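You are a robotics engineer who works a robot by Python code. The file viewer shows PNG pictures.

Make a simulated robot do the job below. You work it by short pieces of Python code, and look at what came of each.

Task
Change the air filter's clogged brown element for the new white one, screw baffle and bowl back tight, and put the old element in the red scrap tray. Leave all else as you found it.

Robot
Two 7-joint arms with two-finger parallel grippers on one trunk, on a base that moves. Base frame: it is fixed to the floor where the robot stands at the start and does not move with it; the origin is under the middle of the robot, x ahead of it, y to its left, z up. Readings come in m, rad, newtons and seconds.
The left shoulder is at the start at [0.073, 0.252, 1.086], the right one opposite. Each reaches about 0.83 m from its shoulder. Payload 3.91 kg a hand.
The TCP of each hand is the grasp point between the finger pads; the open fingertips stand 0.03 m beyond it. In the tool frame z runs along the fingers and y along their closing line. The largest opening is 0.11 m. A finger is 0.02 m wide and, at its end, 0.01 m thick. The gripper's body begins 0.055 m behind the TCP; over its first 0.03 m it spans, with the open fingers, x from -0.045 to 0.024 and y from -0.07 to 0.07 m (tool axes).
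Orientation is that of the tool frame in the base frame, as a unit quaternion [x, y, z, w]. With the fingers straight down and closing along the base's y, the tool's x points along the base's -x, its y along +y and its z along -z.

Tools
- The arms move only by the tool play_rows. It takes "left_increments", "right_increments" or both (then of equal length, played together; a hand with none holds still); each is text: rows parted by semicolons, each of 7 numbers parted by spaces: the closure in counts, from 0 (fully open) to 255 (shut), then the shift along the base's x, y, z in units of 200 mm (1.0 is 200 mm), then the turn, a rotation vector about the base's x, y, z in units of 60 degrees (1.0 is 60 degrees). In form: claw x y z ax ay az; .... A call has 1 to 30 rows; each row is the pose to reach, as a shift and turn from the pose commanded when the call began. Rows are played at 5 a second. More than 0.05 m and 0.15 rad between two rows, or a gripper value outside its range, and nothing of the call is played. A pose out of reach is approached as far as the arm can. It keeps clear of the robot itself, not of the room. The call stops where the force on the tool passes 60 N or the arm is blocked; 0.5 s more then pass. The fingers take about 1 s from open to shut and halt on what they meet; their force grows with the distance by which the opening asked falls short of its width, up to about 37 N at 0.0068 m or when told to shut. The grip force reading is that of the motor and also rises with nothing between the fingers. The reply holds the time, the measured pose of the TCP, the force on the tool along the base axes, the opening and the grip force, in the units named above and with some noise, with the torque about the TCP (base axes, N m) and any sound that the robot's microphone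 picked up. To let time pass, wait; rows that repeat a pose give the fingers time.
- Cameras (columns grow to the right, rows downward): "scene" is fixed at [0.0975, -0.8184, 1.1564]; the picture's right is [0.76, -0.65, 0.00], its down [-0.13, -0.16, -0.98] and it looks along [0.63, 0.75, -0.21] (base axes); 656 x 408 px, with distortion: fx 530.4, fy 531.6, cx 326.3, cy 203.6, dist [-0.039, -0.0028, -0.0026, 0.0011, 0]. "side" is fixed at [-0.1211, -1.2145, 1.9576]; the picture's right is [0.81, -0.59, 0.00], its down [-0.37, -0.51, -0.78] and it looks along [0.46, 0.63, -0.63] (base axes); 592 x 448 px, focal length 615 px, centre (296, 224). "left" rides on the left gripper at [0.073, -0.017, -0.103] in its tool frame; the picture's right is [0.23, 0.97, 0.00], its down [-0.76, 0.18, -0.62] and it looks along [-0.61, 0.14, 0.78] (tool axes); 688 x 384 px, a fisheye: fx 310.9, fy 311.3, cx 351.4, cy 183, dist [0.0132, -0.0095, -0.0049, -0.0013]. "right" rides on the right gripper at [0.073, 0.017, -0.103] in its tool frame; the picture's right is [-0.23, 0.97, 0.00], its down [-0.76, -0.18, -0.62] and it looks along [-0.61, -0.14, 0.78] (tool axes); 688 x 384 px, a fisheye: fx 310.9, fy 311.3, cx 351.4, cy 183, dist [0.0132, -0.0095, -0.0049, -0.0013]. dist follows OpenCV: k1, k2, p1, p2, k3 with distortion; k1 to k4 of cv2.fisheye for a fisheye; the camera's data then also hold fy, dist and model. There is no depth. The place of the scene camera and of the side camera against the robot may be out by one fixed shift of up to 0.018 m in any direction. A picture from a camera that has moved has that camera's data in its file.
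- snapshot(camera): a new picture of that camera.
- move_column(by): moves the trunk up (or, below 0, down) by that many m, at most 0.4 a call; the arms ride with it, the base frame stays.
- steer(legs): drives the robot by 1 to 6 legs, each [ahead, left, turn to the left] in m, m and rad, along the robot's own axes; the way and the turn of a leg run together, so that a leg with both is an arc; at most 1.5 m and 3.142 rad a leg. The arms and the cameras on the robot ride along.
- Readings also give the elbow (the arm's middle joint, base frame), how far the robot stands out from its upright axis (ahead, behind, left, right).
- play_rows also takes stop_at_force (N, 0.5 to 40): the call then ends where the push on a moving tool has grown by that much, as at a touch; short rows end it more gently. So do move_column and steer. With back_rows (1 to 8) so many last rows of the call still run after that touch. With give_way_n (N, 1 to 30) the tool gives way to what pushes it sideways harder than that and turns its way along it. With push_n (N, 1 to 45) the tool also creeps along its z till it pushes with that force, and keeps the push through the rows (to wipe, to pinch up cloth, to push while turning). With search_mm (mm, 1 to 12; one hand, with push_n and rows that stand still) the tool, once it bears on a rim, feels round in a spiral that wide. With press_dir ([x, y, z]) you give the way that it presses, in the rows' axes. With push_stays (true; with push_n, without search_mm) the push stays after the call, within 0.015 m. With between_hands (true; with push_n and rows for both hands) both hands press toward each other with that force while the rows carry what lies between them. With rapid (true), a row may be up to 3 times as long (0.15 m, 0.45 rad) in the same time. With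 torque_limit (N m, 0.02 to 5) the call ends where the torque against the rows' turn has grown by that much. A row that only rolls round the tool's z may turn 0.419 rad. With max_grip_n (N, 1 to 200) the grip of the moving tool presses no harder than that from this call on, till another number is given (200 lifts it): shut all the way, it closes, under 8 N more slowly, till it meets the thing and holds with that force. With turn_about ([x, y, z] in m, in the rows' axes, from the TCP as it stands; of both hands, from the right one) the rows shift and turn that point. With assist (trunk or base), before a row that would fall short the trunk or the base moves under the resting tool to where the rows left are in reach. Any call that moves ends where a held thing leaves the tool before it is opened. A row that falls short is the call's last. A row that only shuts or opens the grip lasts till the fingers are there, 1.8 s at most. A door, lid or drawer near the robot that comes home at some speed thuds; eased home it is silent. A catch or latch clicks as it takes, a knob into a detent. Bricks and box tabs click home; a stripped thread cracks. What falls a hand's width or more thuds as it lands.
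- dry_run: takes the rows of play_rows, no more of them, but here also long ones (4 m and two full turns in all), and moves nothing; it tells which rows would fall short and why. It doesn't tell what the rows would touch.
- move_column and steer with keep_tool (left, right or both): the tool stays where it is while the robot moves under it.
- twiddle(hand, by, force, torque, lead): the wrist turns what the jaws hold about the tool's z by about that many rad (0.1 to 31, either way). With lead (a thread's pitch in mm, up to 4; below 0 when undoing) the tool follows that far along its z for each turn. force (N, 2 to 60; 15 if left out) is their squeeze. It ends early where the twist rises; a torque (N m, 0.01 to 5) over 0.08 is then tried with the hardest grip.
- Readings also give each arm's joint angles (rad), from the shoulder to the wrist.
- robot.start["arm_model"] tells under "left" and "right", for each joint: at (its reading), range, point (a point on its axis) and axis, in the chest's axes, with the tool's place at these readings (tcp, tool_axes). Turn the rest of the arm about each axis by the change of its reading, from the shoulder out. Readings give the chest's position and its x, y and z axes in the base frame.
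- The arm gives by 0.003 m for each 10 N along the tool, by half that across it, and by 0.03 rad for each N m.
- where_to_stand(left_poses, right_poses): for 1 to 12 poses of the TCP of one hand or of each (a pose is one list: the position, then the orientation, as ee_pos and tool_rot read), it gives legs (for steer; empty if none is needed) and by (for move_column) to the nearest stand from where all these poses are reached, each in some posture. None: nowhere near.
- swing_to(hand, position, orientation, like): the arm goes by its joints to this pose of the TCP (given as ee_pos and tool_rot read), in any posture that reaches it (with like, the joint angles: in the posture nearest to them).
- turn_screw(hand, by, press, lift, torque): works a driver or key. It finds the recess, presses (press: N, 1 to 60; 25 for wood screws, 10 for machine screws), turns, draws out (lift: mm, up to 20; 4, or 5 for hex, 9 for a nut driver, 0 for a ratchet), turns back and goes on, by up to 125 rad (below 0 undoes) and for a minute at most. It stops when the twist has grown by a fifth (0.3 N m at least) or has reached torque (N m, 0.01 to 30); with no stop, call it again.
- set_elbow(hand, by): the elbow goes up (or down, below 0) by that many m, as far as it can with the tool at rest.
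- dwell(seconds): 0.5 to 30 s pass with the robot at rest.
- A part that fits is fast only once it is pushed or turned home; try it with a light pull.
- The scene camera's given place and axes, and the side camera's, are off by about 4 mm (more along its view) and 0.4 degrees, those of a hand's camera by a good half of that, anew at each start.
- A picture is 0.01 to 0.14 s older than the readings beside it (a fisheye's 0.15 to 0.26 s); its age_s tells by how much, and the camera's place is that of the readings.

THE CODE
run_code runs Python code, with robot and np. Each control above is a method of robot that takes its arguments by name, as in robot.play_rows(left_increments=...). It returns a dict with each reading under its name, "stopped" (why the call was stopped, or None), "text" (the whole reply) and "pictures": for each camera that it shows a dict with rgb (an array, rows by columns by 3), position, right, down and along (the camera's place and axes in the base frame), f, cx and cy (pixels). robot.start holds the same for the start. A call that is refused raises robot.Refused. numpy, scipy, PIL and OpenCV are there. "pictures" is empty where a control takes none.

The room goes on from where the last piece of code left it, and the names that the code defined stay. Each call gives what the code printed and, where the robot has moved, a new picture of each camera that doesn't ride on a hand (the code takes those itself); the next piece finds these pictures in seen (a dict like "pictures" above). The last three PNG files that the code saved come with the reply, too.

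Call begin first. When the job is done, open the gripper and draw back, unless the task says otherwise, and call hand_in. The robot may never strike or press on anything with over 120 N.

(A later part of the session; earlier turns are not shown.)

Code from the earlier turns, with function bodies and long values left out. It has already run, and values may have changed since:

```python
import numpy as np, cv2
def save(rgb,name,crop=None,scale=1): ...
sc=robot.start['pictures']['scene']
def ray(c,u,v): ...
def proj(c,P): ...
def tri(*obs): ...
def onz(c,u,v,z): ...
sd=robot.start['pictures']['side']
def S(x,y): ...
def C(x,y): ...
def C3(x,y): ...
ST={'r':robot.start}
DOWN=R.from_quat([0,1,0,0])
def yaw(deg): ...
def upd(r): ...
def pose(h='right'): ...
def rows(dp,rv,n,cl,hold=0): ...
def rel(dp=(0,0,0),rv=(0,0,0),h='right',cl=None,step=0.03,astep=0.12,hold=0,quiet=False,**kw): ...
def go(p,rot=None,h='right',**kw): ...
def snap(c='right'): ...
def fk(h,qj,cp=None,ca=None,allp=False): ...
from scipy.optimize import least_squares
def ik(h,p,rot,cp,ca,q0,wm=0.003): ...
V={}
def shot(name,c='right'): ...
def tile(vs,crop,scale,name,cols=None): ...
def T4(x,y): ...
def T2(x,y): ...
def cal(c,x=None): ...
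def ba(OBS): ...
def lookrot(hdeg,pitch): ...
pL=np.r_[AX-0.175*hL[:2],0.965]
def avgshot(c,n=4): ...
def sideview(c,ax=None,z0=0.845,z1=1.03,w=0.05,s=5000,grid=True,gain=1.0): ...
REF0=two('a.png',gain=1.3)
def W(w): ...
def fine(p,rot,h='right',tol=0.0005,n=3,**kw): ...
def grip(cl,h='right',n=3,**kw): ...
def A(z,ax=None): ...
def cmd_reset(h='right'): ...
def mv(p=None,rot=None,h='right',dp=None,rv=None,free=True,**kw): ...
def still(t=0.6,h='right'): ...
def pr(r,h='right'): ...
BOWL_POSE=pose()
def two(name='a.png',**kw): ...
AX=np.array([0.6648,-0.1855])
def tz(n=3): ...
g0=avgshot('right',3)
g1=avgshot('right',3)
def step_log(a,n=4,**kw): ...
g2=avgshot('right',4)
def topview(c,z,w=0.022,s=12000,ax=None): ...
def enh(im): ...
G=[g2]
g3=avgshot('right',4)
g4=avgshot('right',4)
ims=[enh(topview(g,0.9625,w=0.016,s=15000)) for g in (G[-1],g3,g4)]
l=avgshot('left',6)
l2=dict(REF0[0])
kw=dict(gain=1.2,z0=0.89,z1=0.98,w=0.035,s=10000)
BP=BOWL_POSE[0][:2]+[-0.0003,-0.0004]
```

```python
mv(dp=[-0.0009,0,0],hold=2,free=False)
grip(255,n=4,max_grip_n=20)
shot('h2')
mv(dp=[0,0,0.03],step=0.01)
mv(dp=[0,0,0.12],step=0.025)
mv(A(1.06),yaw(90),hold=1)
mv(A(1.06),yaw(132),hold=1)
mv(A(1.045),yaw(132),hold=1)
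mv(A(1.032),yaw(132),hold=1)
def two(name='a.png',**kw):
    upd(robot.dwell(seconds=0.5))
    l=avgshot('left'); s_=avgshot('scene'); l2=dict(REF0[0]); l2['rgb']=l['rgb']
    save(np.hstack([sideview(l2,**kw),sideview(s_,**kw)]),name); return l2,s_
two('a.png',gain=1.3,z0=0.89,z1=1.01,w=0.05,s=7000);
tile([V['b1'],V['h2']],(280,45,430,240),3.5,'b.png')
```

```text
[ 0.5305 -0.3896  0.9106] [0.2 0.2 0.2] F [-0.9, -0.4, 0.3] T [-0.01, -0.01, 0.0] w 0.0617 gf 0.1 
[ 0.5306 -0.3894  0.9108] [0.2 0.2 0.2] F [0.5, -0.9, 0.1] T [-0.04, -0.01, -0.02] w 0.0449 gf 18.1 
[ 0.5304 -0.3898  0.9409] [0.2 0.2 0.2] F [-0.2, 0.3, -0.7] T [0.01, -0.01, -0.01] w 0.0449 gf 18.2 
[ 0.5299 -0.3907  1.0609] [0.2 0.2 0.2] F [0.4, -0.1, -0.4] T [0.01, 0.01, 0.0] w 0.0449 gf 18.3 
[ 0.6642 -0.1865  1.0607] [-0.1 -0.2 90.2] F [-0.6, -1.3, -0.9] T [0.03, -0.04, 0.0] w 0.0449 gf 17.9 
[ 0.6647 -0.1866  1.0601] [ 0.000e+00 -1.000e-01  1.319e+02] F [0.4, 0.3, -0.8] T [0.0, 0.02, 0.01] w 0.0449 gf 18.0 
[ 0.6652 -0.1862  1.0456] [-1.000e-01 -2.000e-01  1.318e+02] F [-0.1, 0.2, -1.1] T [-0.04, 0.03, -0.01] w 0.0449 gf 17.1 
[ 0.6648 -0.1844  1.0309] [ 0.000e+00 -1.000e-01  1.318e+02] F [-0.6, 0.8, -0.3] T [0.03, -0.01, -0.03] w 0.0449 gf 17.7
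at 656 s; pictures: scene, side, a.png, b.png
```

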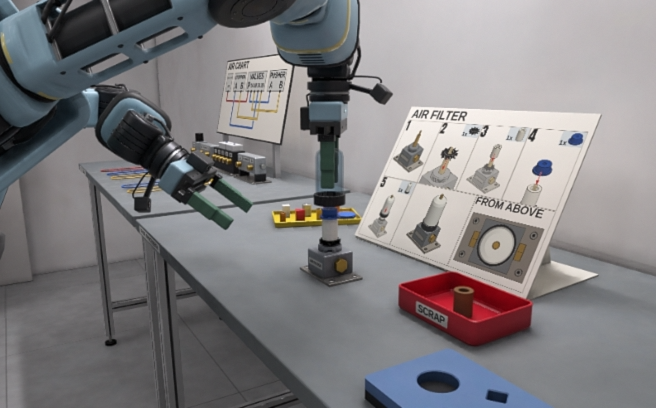

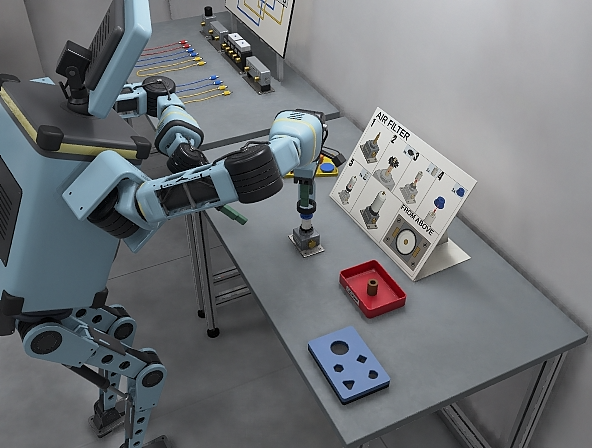

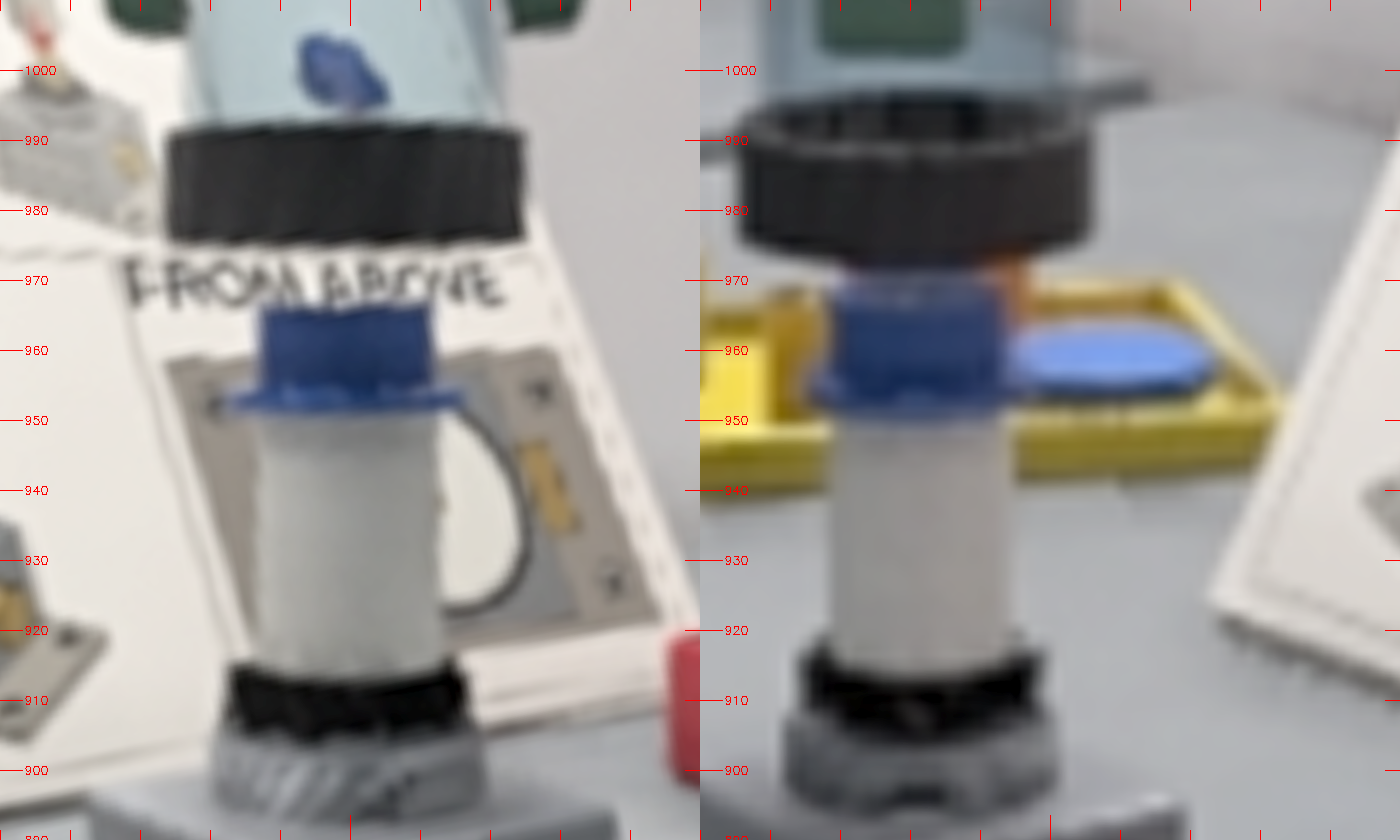

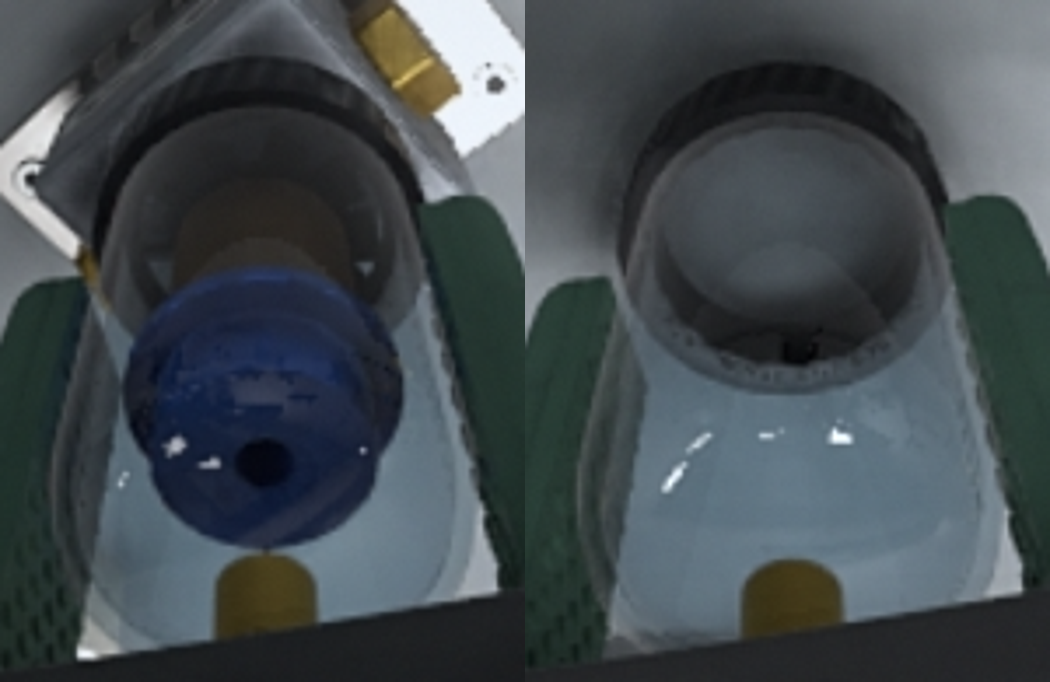

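```python
mv(dp=[0.0003,-0.0004,-0.03],step=0.0025,stop_at_force=3)
if not ST['r']['stopped']:
    mv(dp=[0,0,-0.027],step=0.002,stop_at_force=3)
two('a.png',gain=1.5,z0=0.885,z1=0.96,w=0.05,s=7000);
```

```text
[ 0.6657 -0.1863  1.0019] [ 0.000e+00 -1.000e-01  1.318e+02] F [-0.3, 0.0, -1.0] T [0.04, -0.03, -0.02] w 0.0449 gf 17.8 
[ 0.666  -0.1862  0.9753] [ 0.000e+00 -1.000e-01  1.318e+02] F [0.0, 0.2, -1.1] T [0.01, 0.05, -0.02] w 0.0449 gf 18.2
at 663 s; pictures: scene, side, a.png
```

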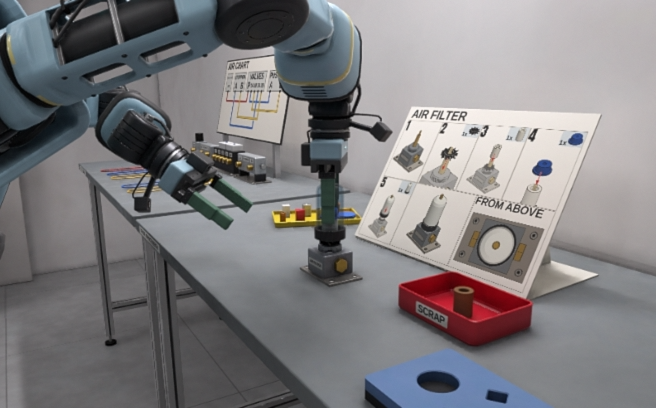

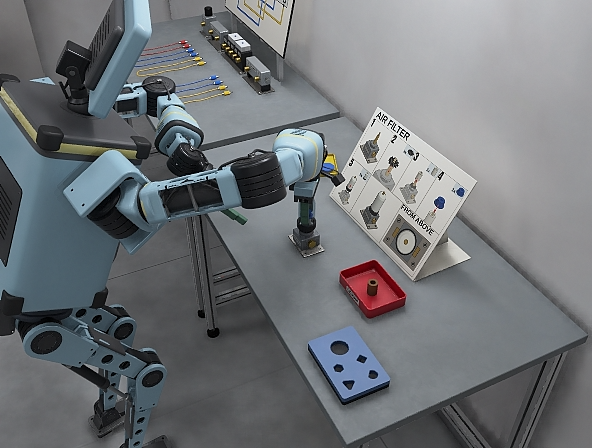

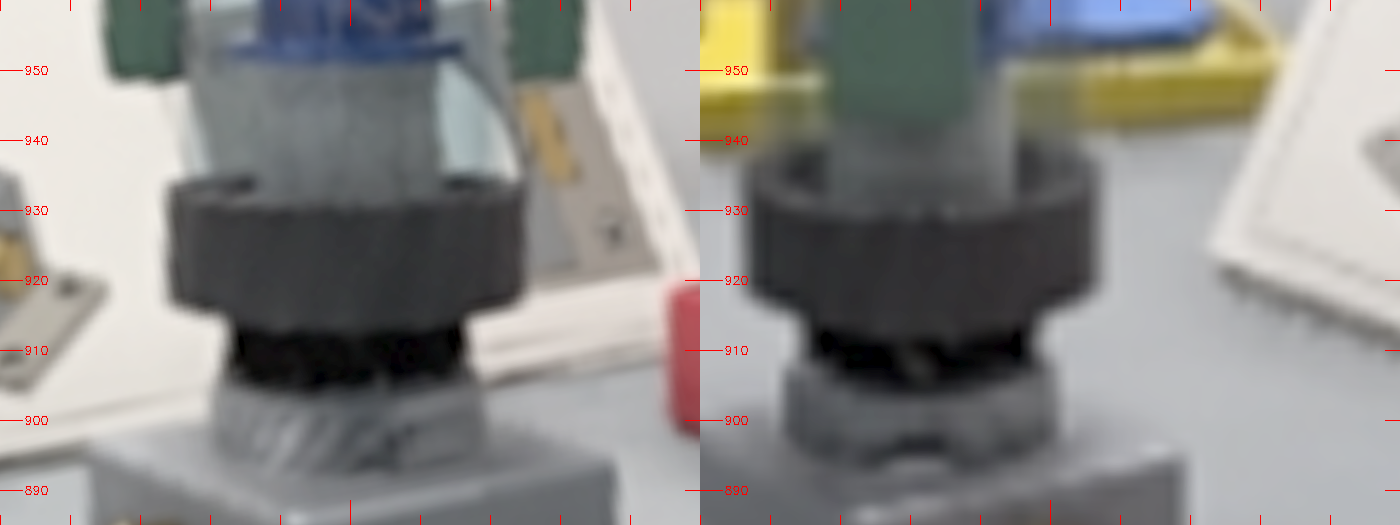

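```python
mv(dp=[-0.0003,0.0001,-0.019],step=0.0007,stop_at_force=3,free=False)
still()
two('a.png',gain=1.5,z0=0.885,z1=1.01,w=0.05,s=7000);
```

```text
[ 0.6661 -0.1866  0.9586] [ 0.000e+00 -1.000e-01  1.318e+02] F [0.1, -0.5, 0.0] T [-0.02, -0.02, 0.01] w 0.0449 gf 18.4 ["stopped in row 26 (right hand): the force on the tool changed by as much as was asked; the commanded pose now lies on the row's line, as far along as the tool got"]
[ 0.6661 -0.1866  0.9586] [ 0.000e+00 -1.000e-01  1.318e+02] F [0.0, -0.7, -0.3] T [-0.07, 0.02, 0.03] w 0.0449 gf 17.6
at 670 s; pictures: scene, side, a.png
```

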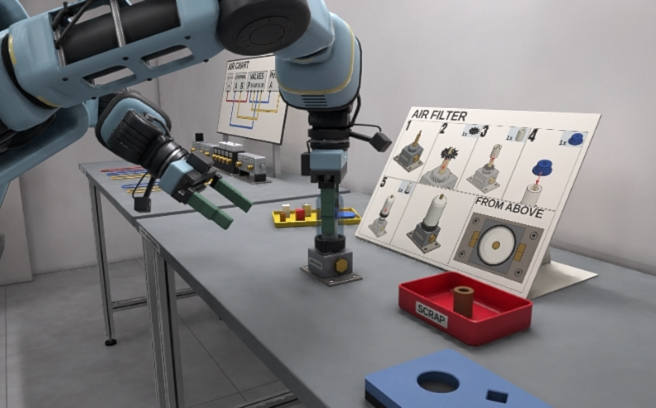

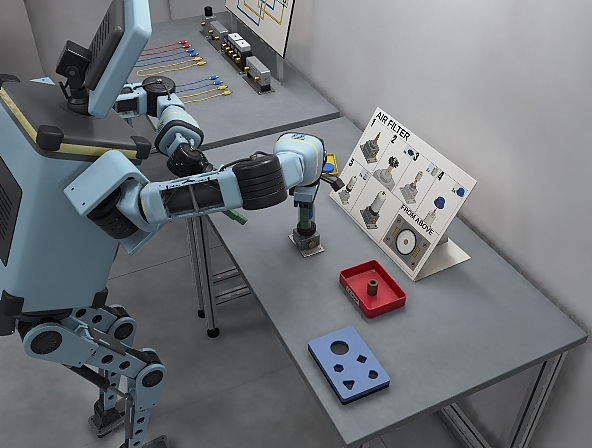

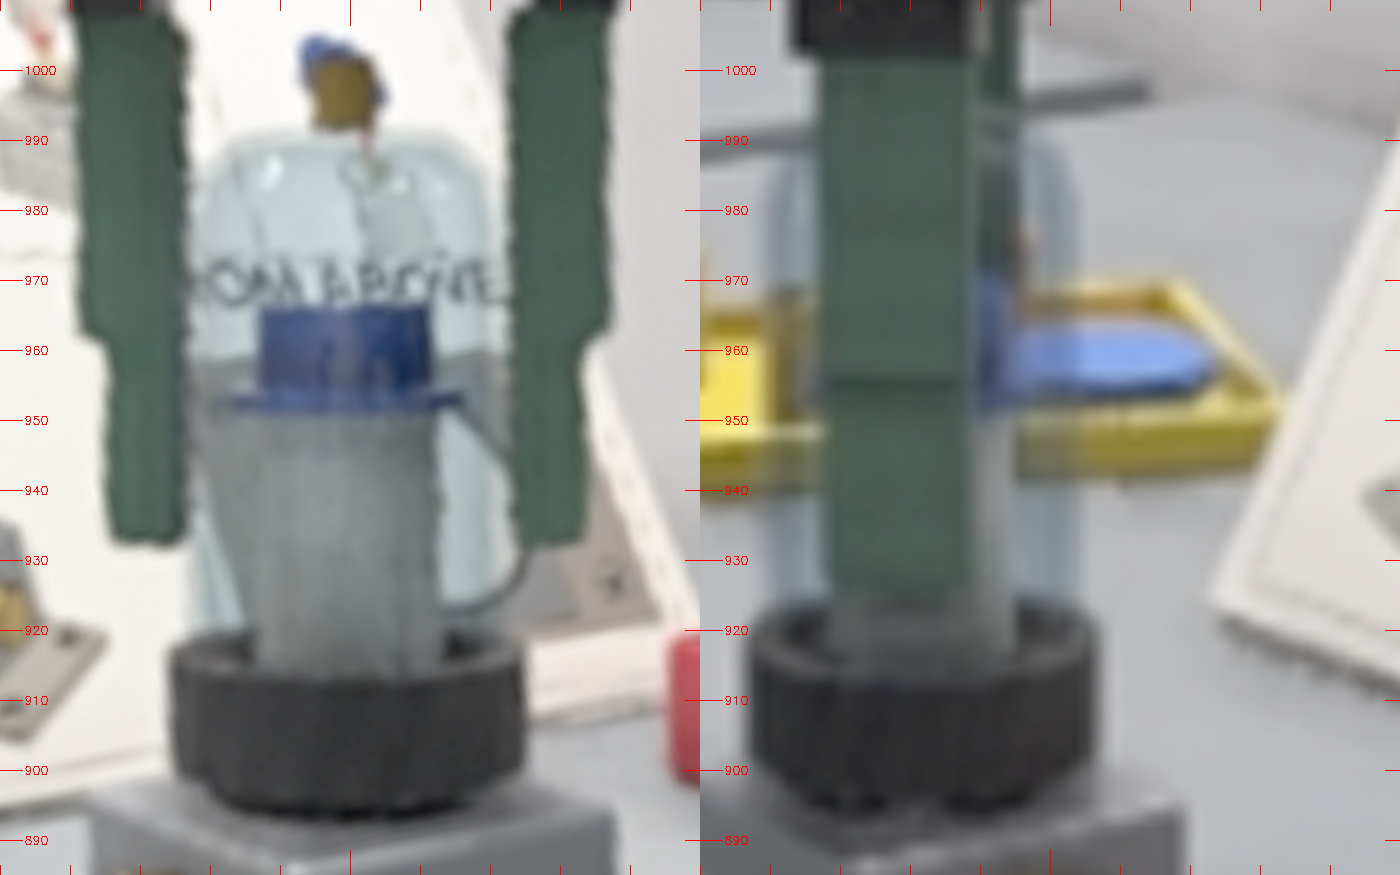

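```python
mv(dp=[0,0,-0.0007],hold=2,free=False)
for i in range(5):
    r=mv(dp=[0,0,-0.0015*0.7/(2*np.pi)],rv=[0,0,-0.7],astep=0.12,free=False,hold=2,torque_limit=0.3)
    if r['stopped'] or 'out of reach' in r['text'] or np.linalg.norm(r['right_contact_force'])>12: break
two('a.png',gain=1.5,z0=0.885,z1=1.01,w=0.05,s=7000);
```

```text
[ 0.6661 -0.1866  0.9586] [ 0.000e+00 -1.000e-01  1.318e+02] F [0.9, 0.0, 0.0] T [-0.05, 0.0, -0.01] w 0.0449 gf 18.2 
[ 0.6658 -0.1867  0.9584] [ 0.1 -0.1 91.8] F [-0.2, -0.2, 2.8] T [0.03, 0.0, 0.07] w 0.0449 gf 18.2 
[ 0.6646 -0.1862  0.9585] [ 0.2  0.1 51.8] F [1.1, -0.9, 2.9] T [-0.06, 0.03, 0.08] w 0.0449 gf 18.1 
[ 0.6645 -0.186   0.9583] [ 0.1 -0.  11.7] F [-1.0, 0.2, 2.8] T [0.02, 0.02, 0.08] w 0.0449 gf 18.0 
[ 0.6645 -0.1857  0.9582] [  0.   -0.1 -28.6] F [-0.2, 1.2, 3.7] T [0.01, 0.0, 0.03] w 0.0449 gf 18.2 
[ 0.6644 -0.1848  0.9581] [  0.1  -0.1 -68.5] F [0.3, -0.5, 2.7] T [0.04, 0.01, 0.07] w 0.0449 gf 17.8
at 679 s; pictures: scene, side, a.png
```

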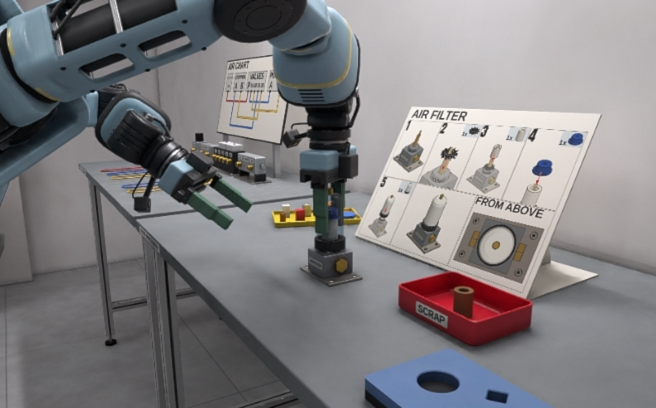

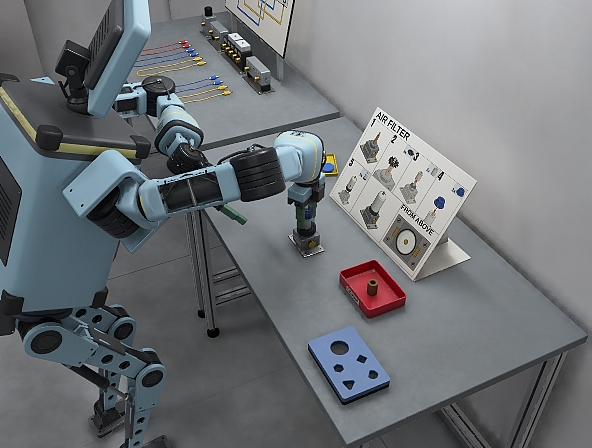

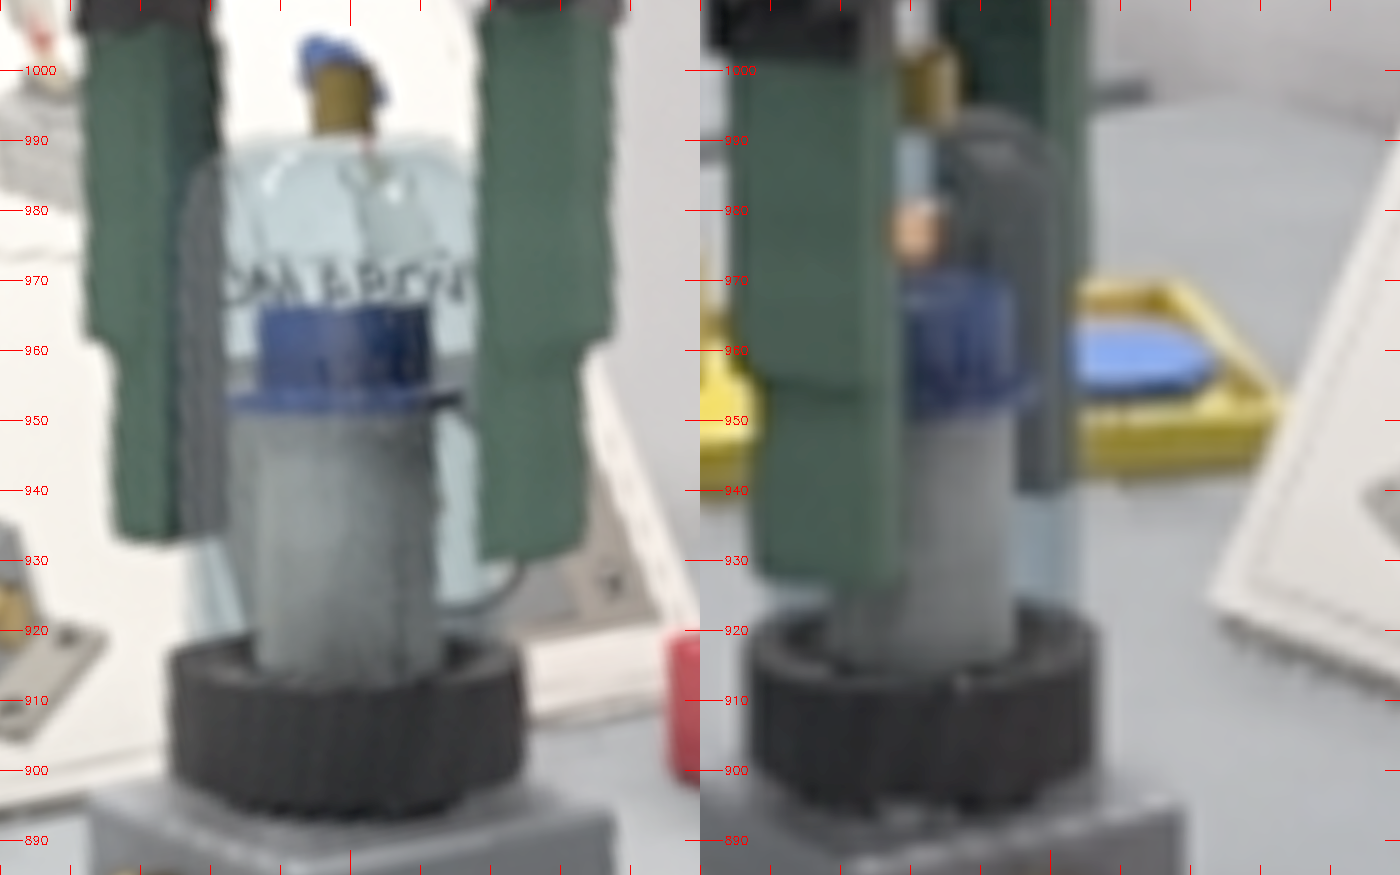

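```python
grip(W(0.058),n=2); cmd_reset()
mv(A(0.962),yaw(30),astep=0.14,hold=1)
mv(A(0.958),yaw(120),astep=0.14,hold=1)
mv(A(0.963),yaw(120),hold=1)
mv(A(0.958),yaw(120),hold=1)
grip(255,n=4,max_grip_n=15); still()
r=upd(robot.twiddle(hand='right',by=25,force=15,lead=1.5)); pr(r); cmd_reset()
two('a.png',gain=1.5,z0=0.885,z1=1.01,w=0.05,s=7000);
```

```text
[ 0.6635 -0.1849  0.9569] [  0.1  -0.1 -68.5] F [-0.9, -0.4, -0.4] T [0.01, -0.02, -0.03] w 0.0583 gf 0.2 
[ 0.6665 -0.1859  0.9623] [-0.1  0.1 30.3] F [-1.0, 0.3, 0.4] T [0.02, 0.05, 0.02] w 0.0583 gf 0.1 
[ 0.6647 -0.1859  0.9575] [ 1.000e-01 -2.000e-01  1.198e+02] F [0.7, -0.7, -0.4] T [0.03, -0.01, 0.0] w 0.0583 gf 0.0 
[ 0.6658 -0.1852  0.9636] [  0.2  -0.  119.6] F [0.6, 0.6, 0.7] T [0.01, 0.0, 0.0] w 0.0583 gf 0.0 
[ 0.6648 -0.1861  0.9588] [ 2.000e-01 -1.000e-01  1.196e+02] F [0.2, -0.5, 0.5] T [-0.02, 0.01, 0.01] w 0.0583 gf 0.2 
[ 0.6647 -0.186   0.9589] [ 1.000e-01 -1.000e-01  1.202e+02] F [-1.0, -0.7, 0.6] T [-0.03, 0.01, -0.01] w 0.0459 gf 14.7 
[ 0.6647 -0.186   0.9589] [ 1.000e-01 -1.000e-01  1.202e+02] F [-0.1, -0.4, -0.2] T [0.02, 0.06, 0.02] w 0.0459 gf 14.2 
[ 0.6643 -0.1867  0.9552] [ -0.    0.7 115.1] F [0.6, -0.5, -0.8] T [0.0, -0.02, 0.01] w 0.0694 gf 0.1 ['fingers rolled: 15.673', 'strokes: 9', 'stopped: it turns too hard, or the strokes slip, at about 1.14 N m']
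at 763 s; pictures: scene, side, a.png
```

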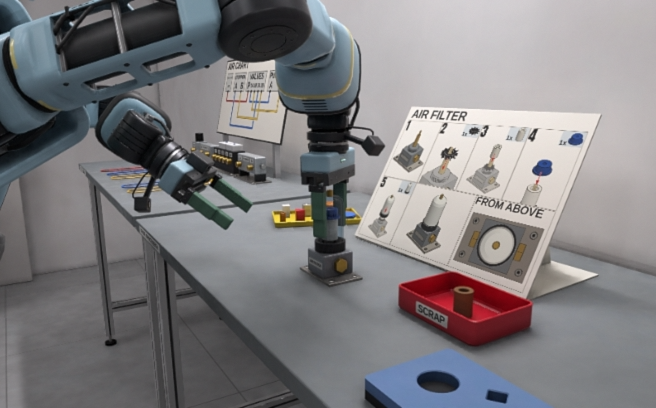

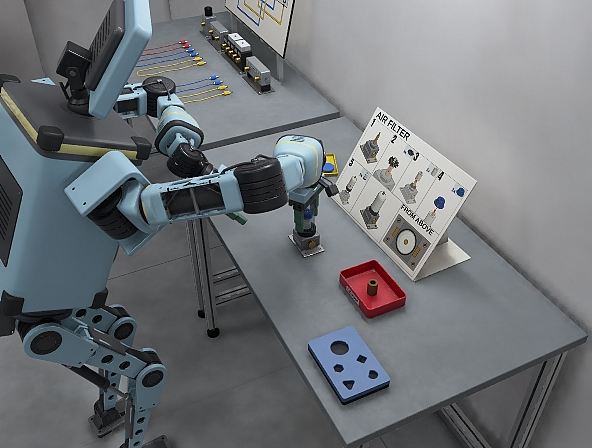

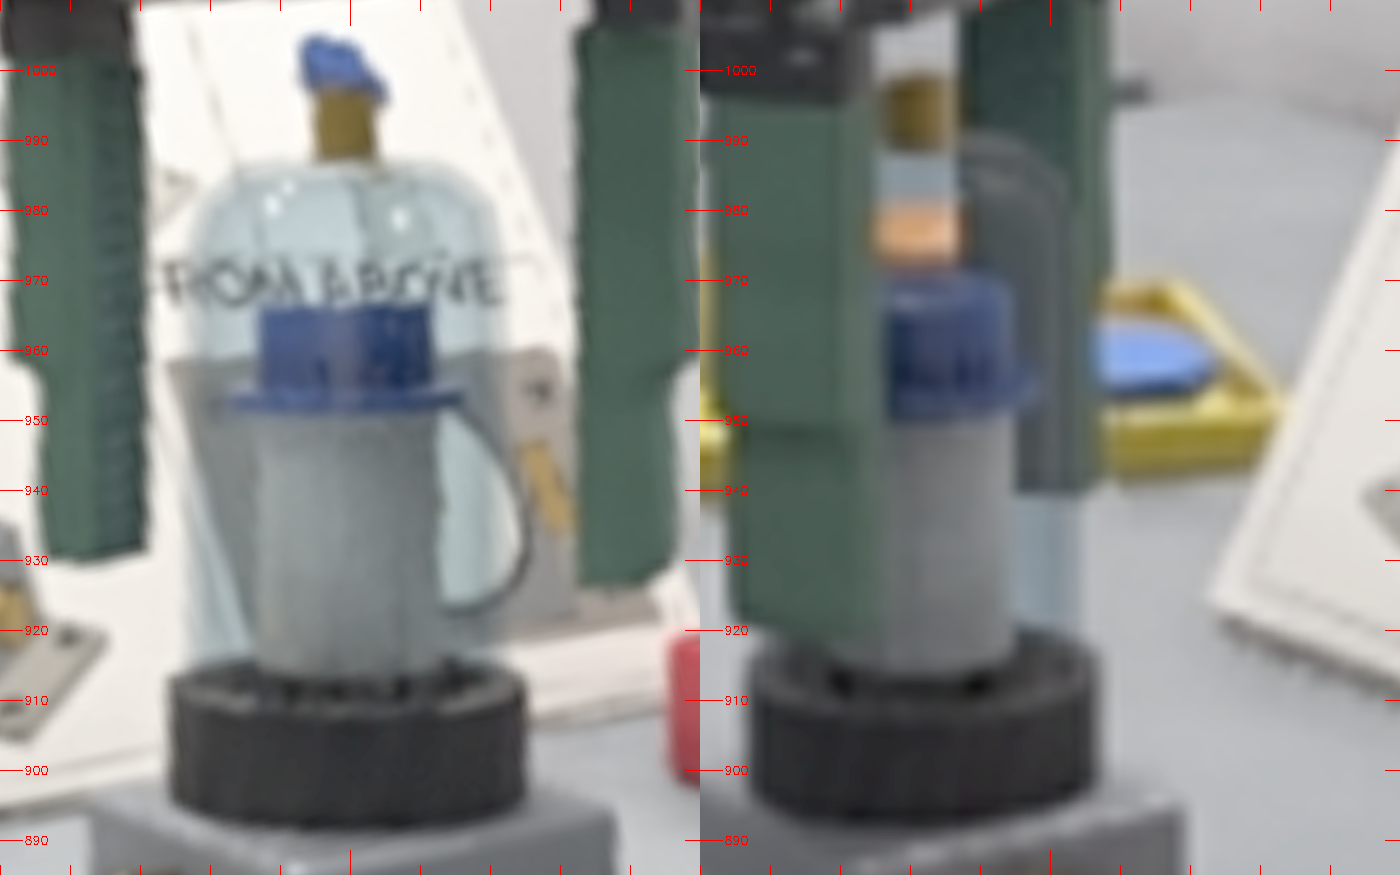

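```python
mv(A(0.960),yaw(115),cl=W(0.06),hold=1)
mv(A(0.9555),yaw(115),hold=1)
grip(255,n=4,max_grip_n=200); still()
k0=avgshot('right',4)
for i in range(5):
    o=step_log(-0.02,n=3)
    if o[0][0]>1.0 or o[-1][0]>0.55: break
k1=avgshot('right',4)
tile([k0,k1],(290,50,420,130),6,'b.png',1)
```

```text
[ 0.6657 -0.1838  0.9592] [ -0.2   0.  115.1] F [0.2, 0.2, -0.5] T [-0.02, 0.0, 0.01] w 0.0615 gf 0.1 
[ 0.6643 -0.1851  0.9568] [-1.000e-01  1.000e-01  1.151e+02] F [0.0, 0.4, 0.5] T [-0.01, 0.02, 0.01] w 0.0594 gf 0.0 
[ 0.6642 -0.1852  0.9568] [-1.000e-01  1.000e-01  1.151e+02] F [0.3, -0.1, 0.2] T [-0.02, -0.02, -0.02] w 0.0452 gf 36.2 
[ 0.6642 -0.1852  0.9568] [-1.000e-01  1.000e-01  1.151e+02] F [0.1, -0.4, -0.3] T [0.01, -0.02, -0.01] w 0.0452 gf 36.9 
767.2 [(0.42, 114.9), (0.4, 114.9), (0.4, 114.9), (0.39, 114.9)] Fz -0.7 w 0.0452 []
769.1 [(0.36, 113.5), (0.41, 113.4), (0.37, 113.4), (0.41, 113.4)] Fz -0.1 w 0.0452 []
771.0 [(0.87, 113.0), (0.84, 113.0), (0.87, 113.0), (0.84, 113.0)] Fz -0.2 w 0.0452 []
at 773 s; pictures: scene, side, b.png
```

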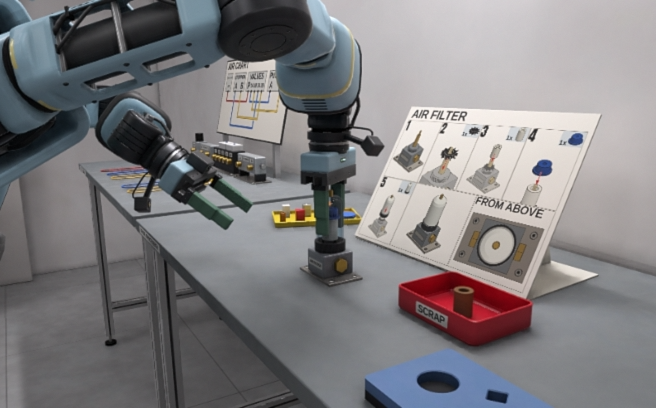

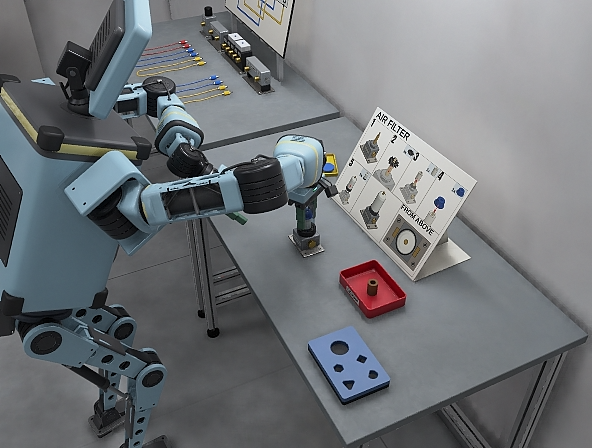

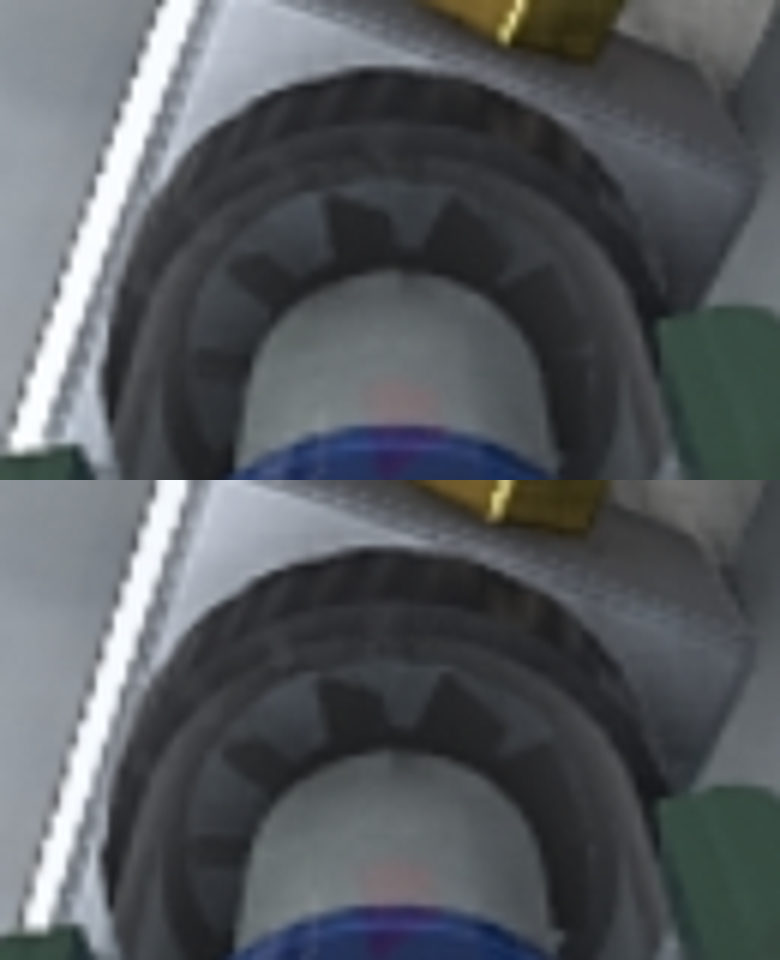

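```python
mv(rv=[0,0,0.022],free=False,hold=2)
grip(W(0.062),n=3)
from scipy.ndimage import map_coordinates
def edge_profile(g,zt=0.9625,span=50):
    c=cal(g); d=np.r_[AX-c['position'][:2]]; a0=np.arctan2(d[1],d[0])
    img=g['rgb'].astype(float); blue=img[...,0]
    # centre from the hole
    th=a0+np.radians(np.arange(-span,span+.1,1.0)); rr=np.arange(0.009,0.0165,0.00005)
    out=[]
    for t in th:
        Pn=np.stack([AX[0]+rr*np.cos(t),AX[1]+rr*np.sin(t),np.full_like(rr,zt)],1)
        uv=proj(c,Pn); pf=map_coordinates(blue,[uv[:,1],uv[:,0]],order=3,mode='nearest')
        lo=np.median(pf[:25]);hi=np.median(pf[-25:]); k=np.argmax(pf>(lo+hi)/2)
        out.append(rr[k-1]+((lo+hi)/2-pf[k-1])/(pf[k]-pf[k-1]+1e-9)*0.00005)
    return th,np.array(out)
import matplotlib
```

```text
[ 0.6642 -0.1852  0.9568] [ -0.    0.3 113. ] F [-0.3, -0.4, 0.6] T [0.02, -0.01, 0.34] w 0.0452 gf 37.0 
[ 0.6642 -0.1852  0.9568] [ -0.    0.3 113. ] F [1.3, -0.2, -1.5] T [-0.04, -0.01, 0.01] w 0.0622 gf 0.0 
Traceback (most recent call last):
  File "code57", line 17, in <module>
    import matplotlib
ModuleNotFoundError: No module named 'matplotlib'
at 774 s; pictures: scene, side
```

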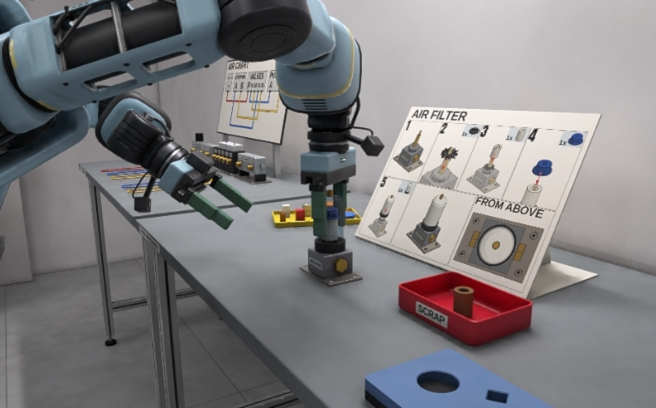

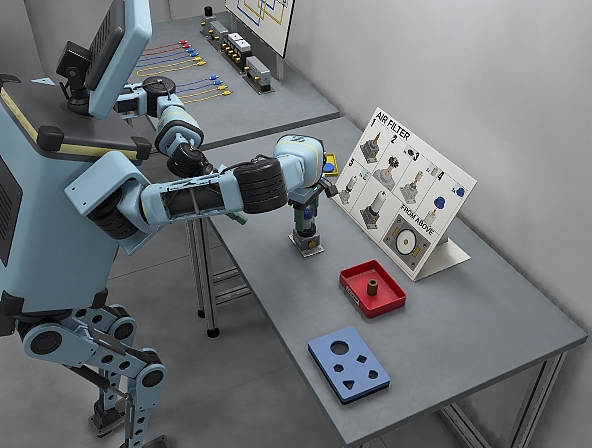

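```python
def phase(g,n=16,span=46):
    th,r=edge_profile(g,span=span); x=th-th.mean()
    Am=np.stack([np.ones_like(x),x,x**2,x**3,np.cos(n*th),np.sin(n*th)],1)
    s,*_=np.linalg.lstsq(Am,r,rcond=None); res=r-Am@s
    return round(np.degrees(np.arctan2(s[5],s[4]))/n,1),round(np.hypot(s[4],s[5])*1000,3),round(res.std()*1000,3)
for n in (10,12,14,16,18,20): print(n,[phase(g,n)[1] for g in (g0,g1,g2,g3,g4)])
for nm,g in zip(['g0','g1','g2','G1','G2','G3','G4','G5','g3','g4'],[g0,g1]+G+[g3,g4]):
    a=np.degrees(np.arctan2(g['right'][1],g['right'][0]))
    print(nm,round(a,1),phase(g,16),phase(g,12))
```

```text
10 [np.float64(0.066), np.float64(0.06), np.float64(0.061), np.float64(0.036), np.float64(0.048)]
12 [np.float64(0.034), np.float64(0.057), np.float64(0.072), np.float64(0.1), np.float64(0.086)]
14 [np.float64(0.022), np.float64(0.038), np.float64(0.012), np.float64(0.097), np.float64(0.083)]
16 [np.float64(0.048), np.float64(0.085), np.float64(0.103), np.float64(0.015), np.float64(0.012)]
18 [np.float64(0.028), np.float64(0.071), np.float64(0.067), np.float64(0.058), np.float64(0.05)]
20 [np.float64(0.043), np.float64(0.056), np.float64(0.049), np.float64(0.021), np.float64(0.016)]
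g0 -170.3 (np.float64(7.6), np.float64(0.048), np.float64(0.073)) (np.float64(-10.9), np.float64(0.034), np.float64(0.077))
g1 -176.2 (np.float64(-0.8), np.float64(0.085), np.float64(0.079)) (np.float64(13.4), np.float64(0.057), np.float64(0.091))
g2 172.3 (np.float64(1.4), np.float64(0.103), np.float64(0.186)) (np.float64(-8.0), np.float64(0.072), np.float64(0.192))
G1 168.9 (np.float64(-10.8), np.float64(0.104), np.float64(0.402)) (np.float64(1.8), np.float64(0.164), np.float64(0.394))
G2 165.5 (np.float64(4.5), np.float64(0.067), np.float64(0.488)) (np.float64(-2.8), np.float64(0.146), np.float64(0.48))
G3 161.8 (np.float64(-10.4), np.float64(0.006), np.float64(0.078)) (np.float64(-4.4), np.float64(0.063), np.float64(0.065))
G4 158.3 (np.float64(-0.1), np.float64(0.075), np.float64(0.448)) (np.float64(-7.9), np.float64(0.189), np.float64(0.432))
G5 155.0 (np.float64(-1.0), np.float64(0.174), np.float64(0.429)) (np.float64(-9.5), np.float64(0.304), np.float64(0.393))
g3 155.0 (np.float64(4.6), np.float64(0.015), np.float64(0.112)) (np.float64(-6.7), np.float64(0.1), np.float64(0.087))
g4 155.0 (np.float64(3.1), np.float64(0.012), np.float64(0.113)) (np.float64(-6.7), np.float64(0.086), np.float64(0.096))
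at 774 s; pictures: none, as the robot has not moved
```

```python
cmd_reset()
mv(dp=[0,0,0.09],step=0.012,stop_at_force=6)
mv([0.62,-0.25,1.08],yaw(45))
mv([0.58,-0.29,1.06],yaw(0),cl=0,hold=1)
upd(robot.dwell(seconds=1.0))
lN=avgshot('left',12)
l2=dict(REF0[0]); l2['rgb']=lN['rgb']
kw=dict(z0=0.85,z1=1.01,w=0.045,s=6000,grid=False)
I0=sideview(REF0[0],**kw); I1=sideview(l2,**kw)
def shift(z0,z1,u0,u1,ch=None):
    s=kw['s']; y0,y1=int((kw['z1']-z1)*s),int((kw['z1']-z0)*s); x0,x1=int((u0+kw['w'])*s),int((u1+kw['w'])*s)
    a=I0.astype(np.float32); b=I1.astype(np.float32)
    a=a.mean(2) if ch is None else a[...,ch]; b=b.mean(2) if ch is None else b[...,ch]
    Y,X=np.mgrid[y0:y1,x0:x1].astype(float)
    def f(p): return (p[2]*map_coordinates(b,[Y+p[1],X+p[0]],order=1)+p[3]-a[y0:y1,x0:x1]).ravel()
    r=least_squares(f,[0.1,0.1,1,0],diff_step=None,x_scale=[1,1,0.1,10]); return 'du %.3f dz %.3f mm rms %.1f'%(r.x[0]/s*1000,-r.x[1]/s*1000,r.fun.std())
print('body label',shift(0.856,0.884,-0.005,0.037))
print('body plug ',shift(0.857,0.888,-0.039,-0.015))
print('collar    ',shift(0.889,0.908,-0.03,0.03))
print('baffle knob',shift(0.956,0.9675,-0.016,0.016,0))
print('baffle flange L',shift(0.950,0.958,-0.02,-0.0135,2),' R',shift(0.950,0.958,0.013,0.019,0))
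print('drain     ',shift(0.984,0.997,-0.01,0.01))
print('board text',shift(0.962,0.976,-0.04,-0.025))
D=np.clip(128+2*(I1.astype(int)-I0.astype(int)),0,255).astype(np.uint8)
save(np.hstack([I0,I1,D]),'a.png')
```

```text
[ 0.6653 -0.1859  1.0458] [ -0.    0.3 113. ] F [-0.8, 0.9, 0.4] T [-0.02, 0.02, 0.0] w 0.0622 gf 0.1 
[ 0.6202 -0.2504  1.0798] [ 0.4 -0.3 44.7] F [-0.5, -0.4, -0.6] T [0.0, -0.02, -0.02] w 0.0622 gf 0.1 
[ 0.581  -0.2902  1.058 ] [-0.  -0.3  0.1] F [-0.4, 0.5, -0.2] T [0.02, 0.0, -0.01] w 0.1099 gf 0.0 
body label du 0.000 dz -0.010 mm rms 1.0
body plug  du -0.012 dz 0.001 mm rms 1.5
collar     du 0.017 dz -0.016 mm rms 3.7
baffle knob du 0.015 dz -0.017 mm rms 2.8
baffle flange L du 0.016 dz -0.021 mm rms 2.6  R du 0.017 dz -0.017 mm rms 1.1
drain      du 0.013 dz -0.018 mm rms 2.8
board text du 0.016 dz -0.016 mm rms 1.0
at 784 s; pictures: scene, side, a.png
```

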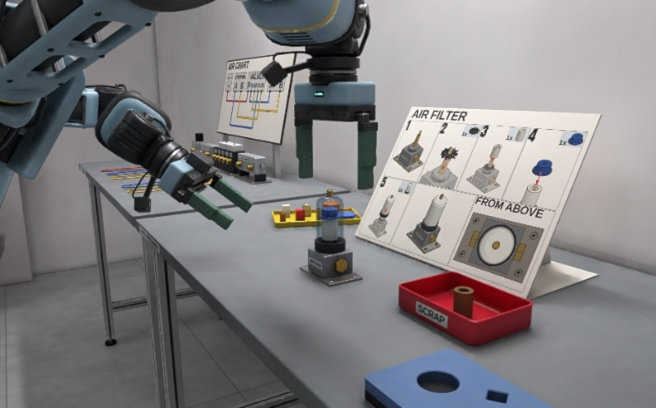

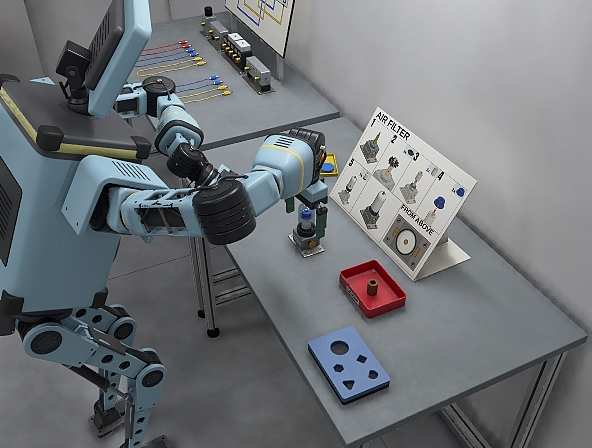

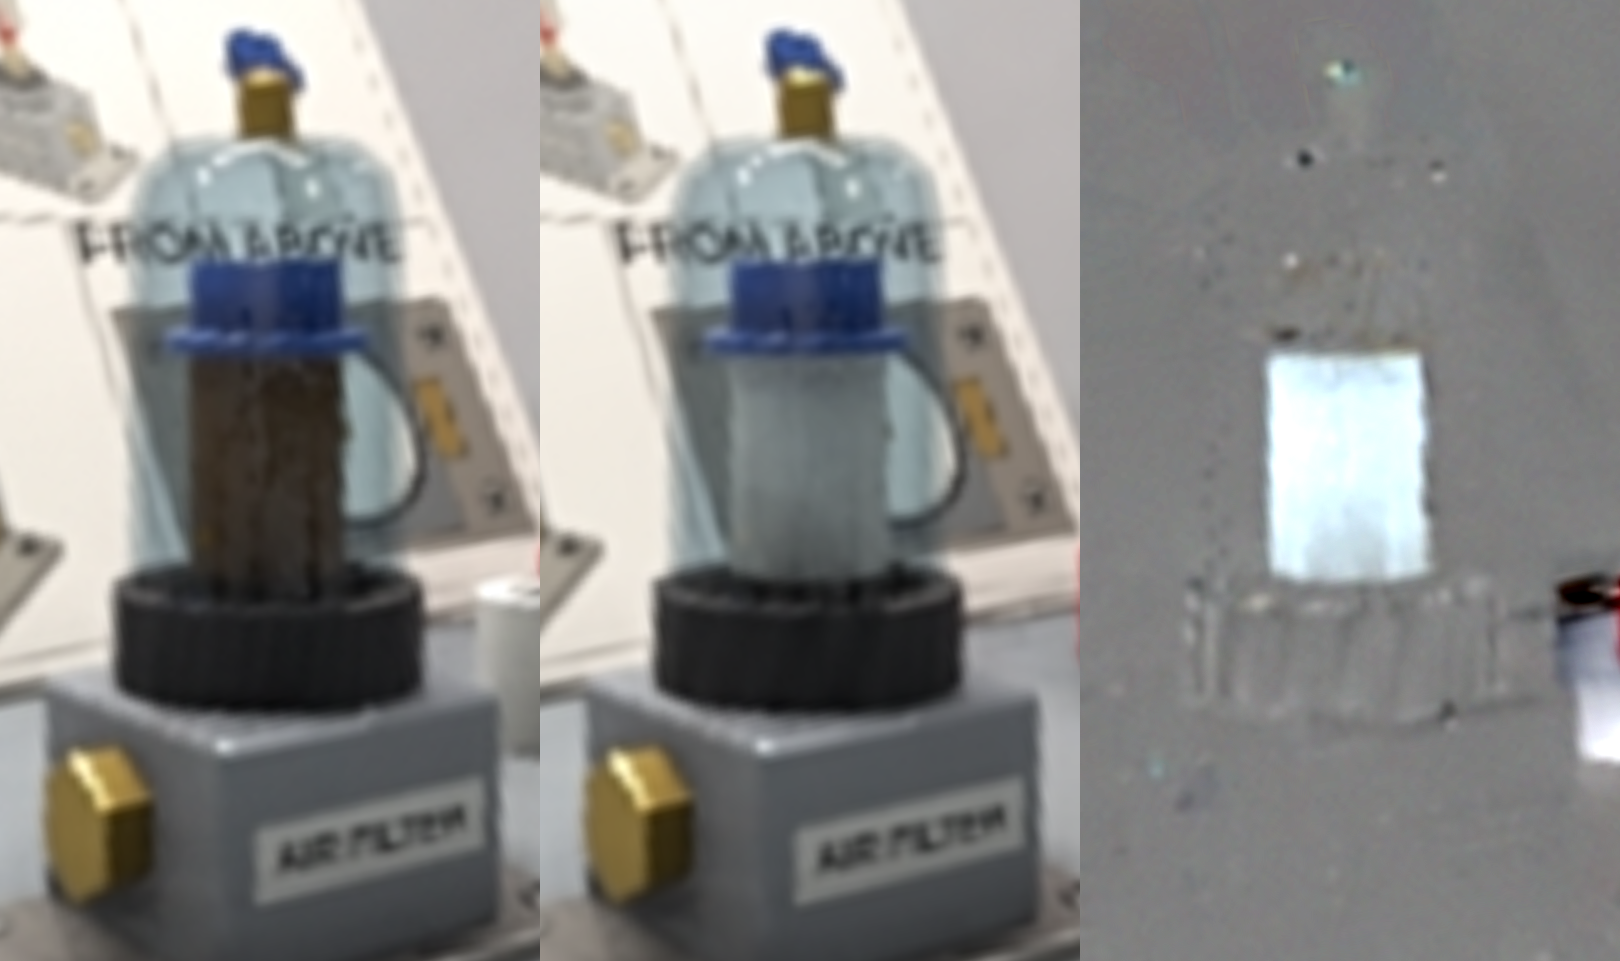

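```python
def shift2(z0,z1,u0,u1,ch=None,B=None):
    s=kw['s']; y0,y1=int((kw['z1']-z1)*s),int((kw['z1']-z0)*s); x0,x1=int((u0+kw['w'])*s),int((u1+kw['w'])*s)
    a=I0.astype(np.float32); b=(I1 if B is None else B).astype(np.float32)
    a=a.mean(2) if ch is None else a[...,ch]; b=b.mean(2) if ch is None else b[...,ch]
    a=cv2.GaussianBlur(a,(0,0),2);b=cv2.GaussianBlur(b,(0,0),2)
    gy,gx=np.gradient((a+b)/2); sl=np.s_[y0:y1,x0:x1]
    M=np.stack([gx[sl].ravel(),gy[sl].ravel(),a[sl].ravel(),np.ones(a[sl].size)],1)
    p,*_=np.linalg.lstsq(M,(b-a)[sl].ravel(),rcond=None)
    return 'du %.3f dz %.3f mm'%(-p[0]/s*1000,p[1]/s*1000)
for nm,b in [('label',(0.856,0.884,-0.005,0.037)),('plug',(0.857,0.888,-0.039,-0.015)),('collar',(0.889,0.908,-0.03,0.03)),('knob top',(0.962,0.9675,-0.012,0.012,0)),('flangeR',(0.950,0.958,0.014,0.019,0)),('bowl top',(0.982,0.997,-0.02,0.02)),('text',(0.962,0.976,-0.04,-0.025))]:
    print(nm,shift2(*b))
cmd_reset('left')
mv(pL+[-0.03,0.06,0.1],h='left',step=0.02)
mv([0.54,0.15,1.18],DOWN,h='left')
mv([0.52,-0.27,1.16],yaw(0),hold=1)
upd(robot.dwell(seconds=2))
sN=avgshot('scene',4); dN=avgshot('side',4)
save(np.vstack([sc['rgb'][160:408,60:620],sN['rgb'][160:408,60:620]]),'a.png',None,2)
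save(np.hstack([sd['rgb'][90:420,250:490],dN['rgb'][90:420,250:490]]),'b.png',None,3)
```

```text
label du -0.036 dz 0.001 mm
plug du -0.038 dz 0.034 mm
collar du 0.024 dz 0.003 mm
knob top du -0.027 dz -0.028 mm
flangeR du -0.041 dz 0.017 mm
bowl top du -0.014 dz -0.007 mm
text du 0.002 dz 0.005 mm
[0.5182 0.0054 1.0647] [ -0.2 -53.5 -47.9] F [-0.4, 0.6, -1.0] T [-0.04, 0.02, 0.02] w 0.1102 gf 0.1 
[0.5393 0.1506 1.1801] [0.  0.  0.1] F [1.0, -0.6, -0.5] T [0.0, -0.01, 0.0] w 0.1102 gf 0.0 
[ 0.5209 -0.2691  1.1594] [-0.  -0.3  0.1] F [-0.3, 0.1, 0.6] T [0.0, 0.03, 0.0] w 0.1099 gf 0.1
at 791 s; pictures: scene, side, a.png, b.png
```

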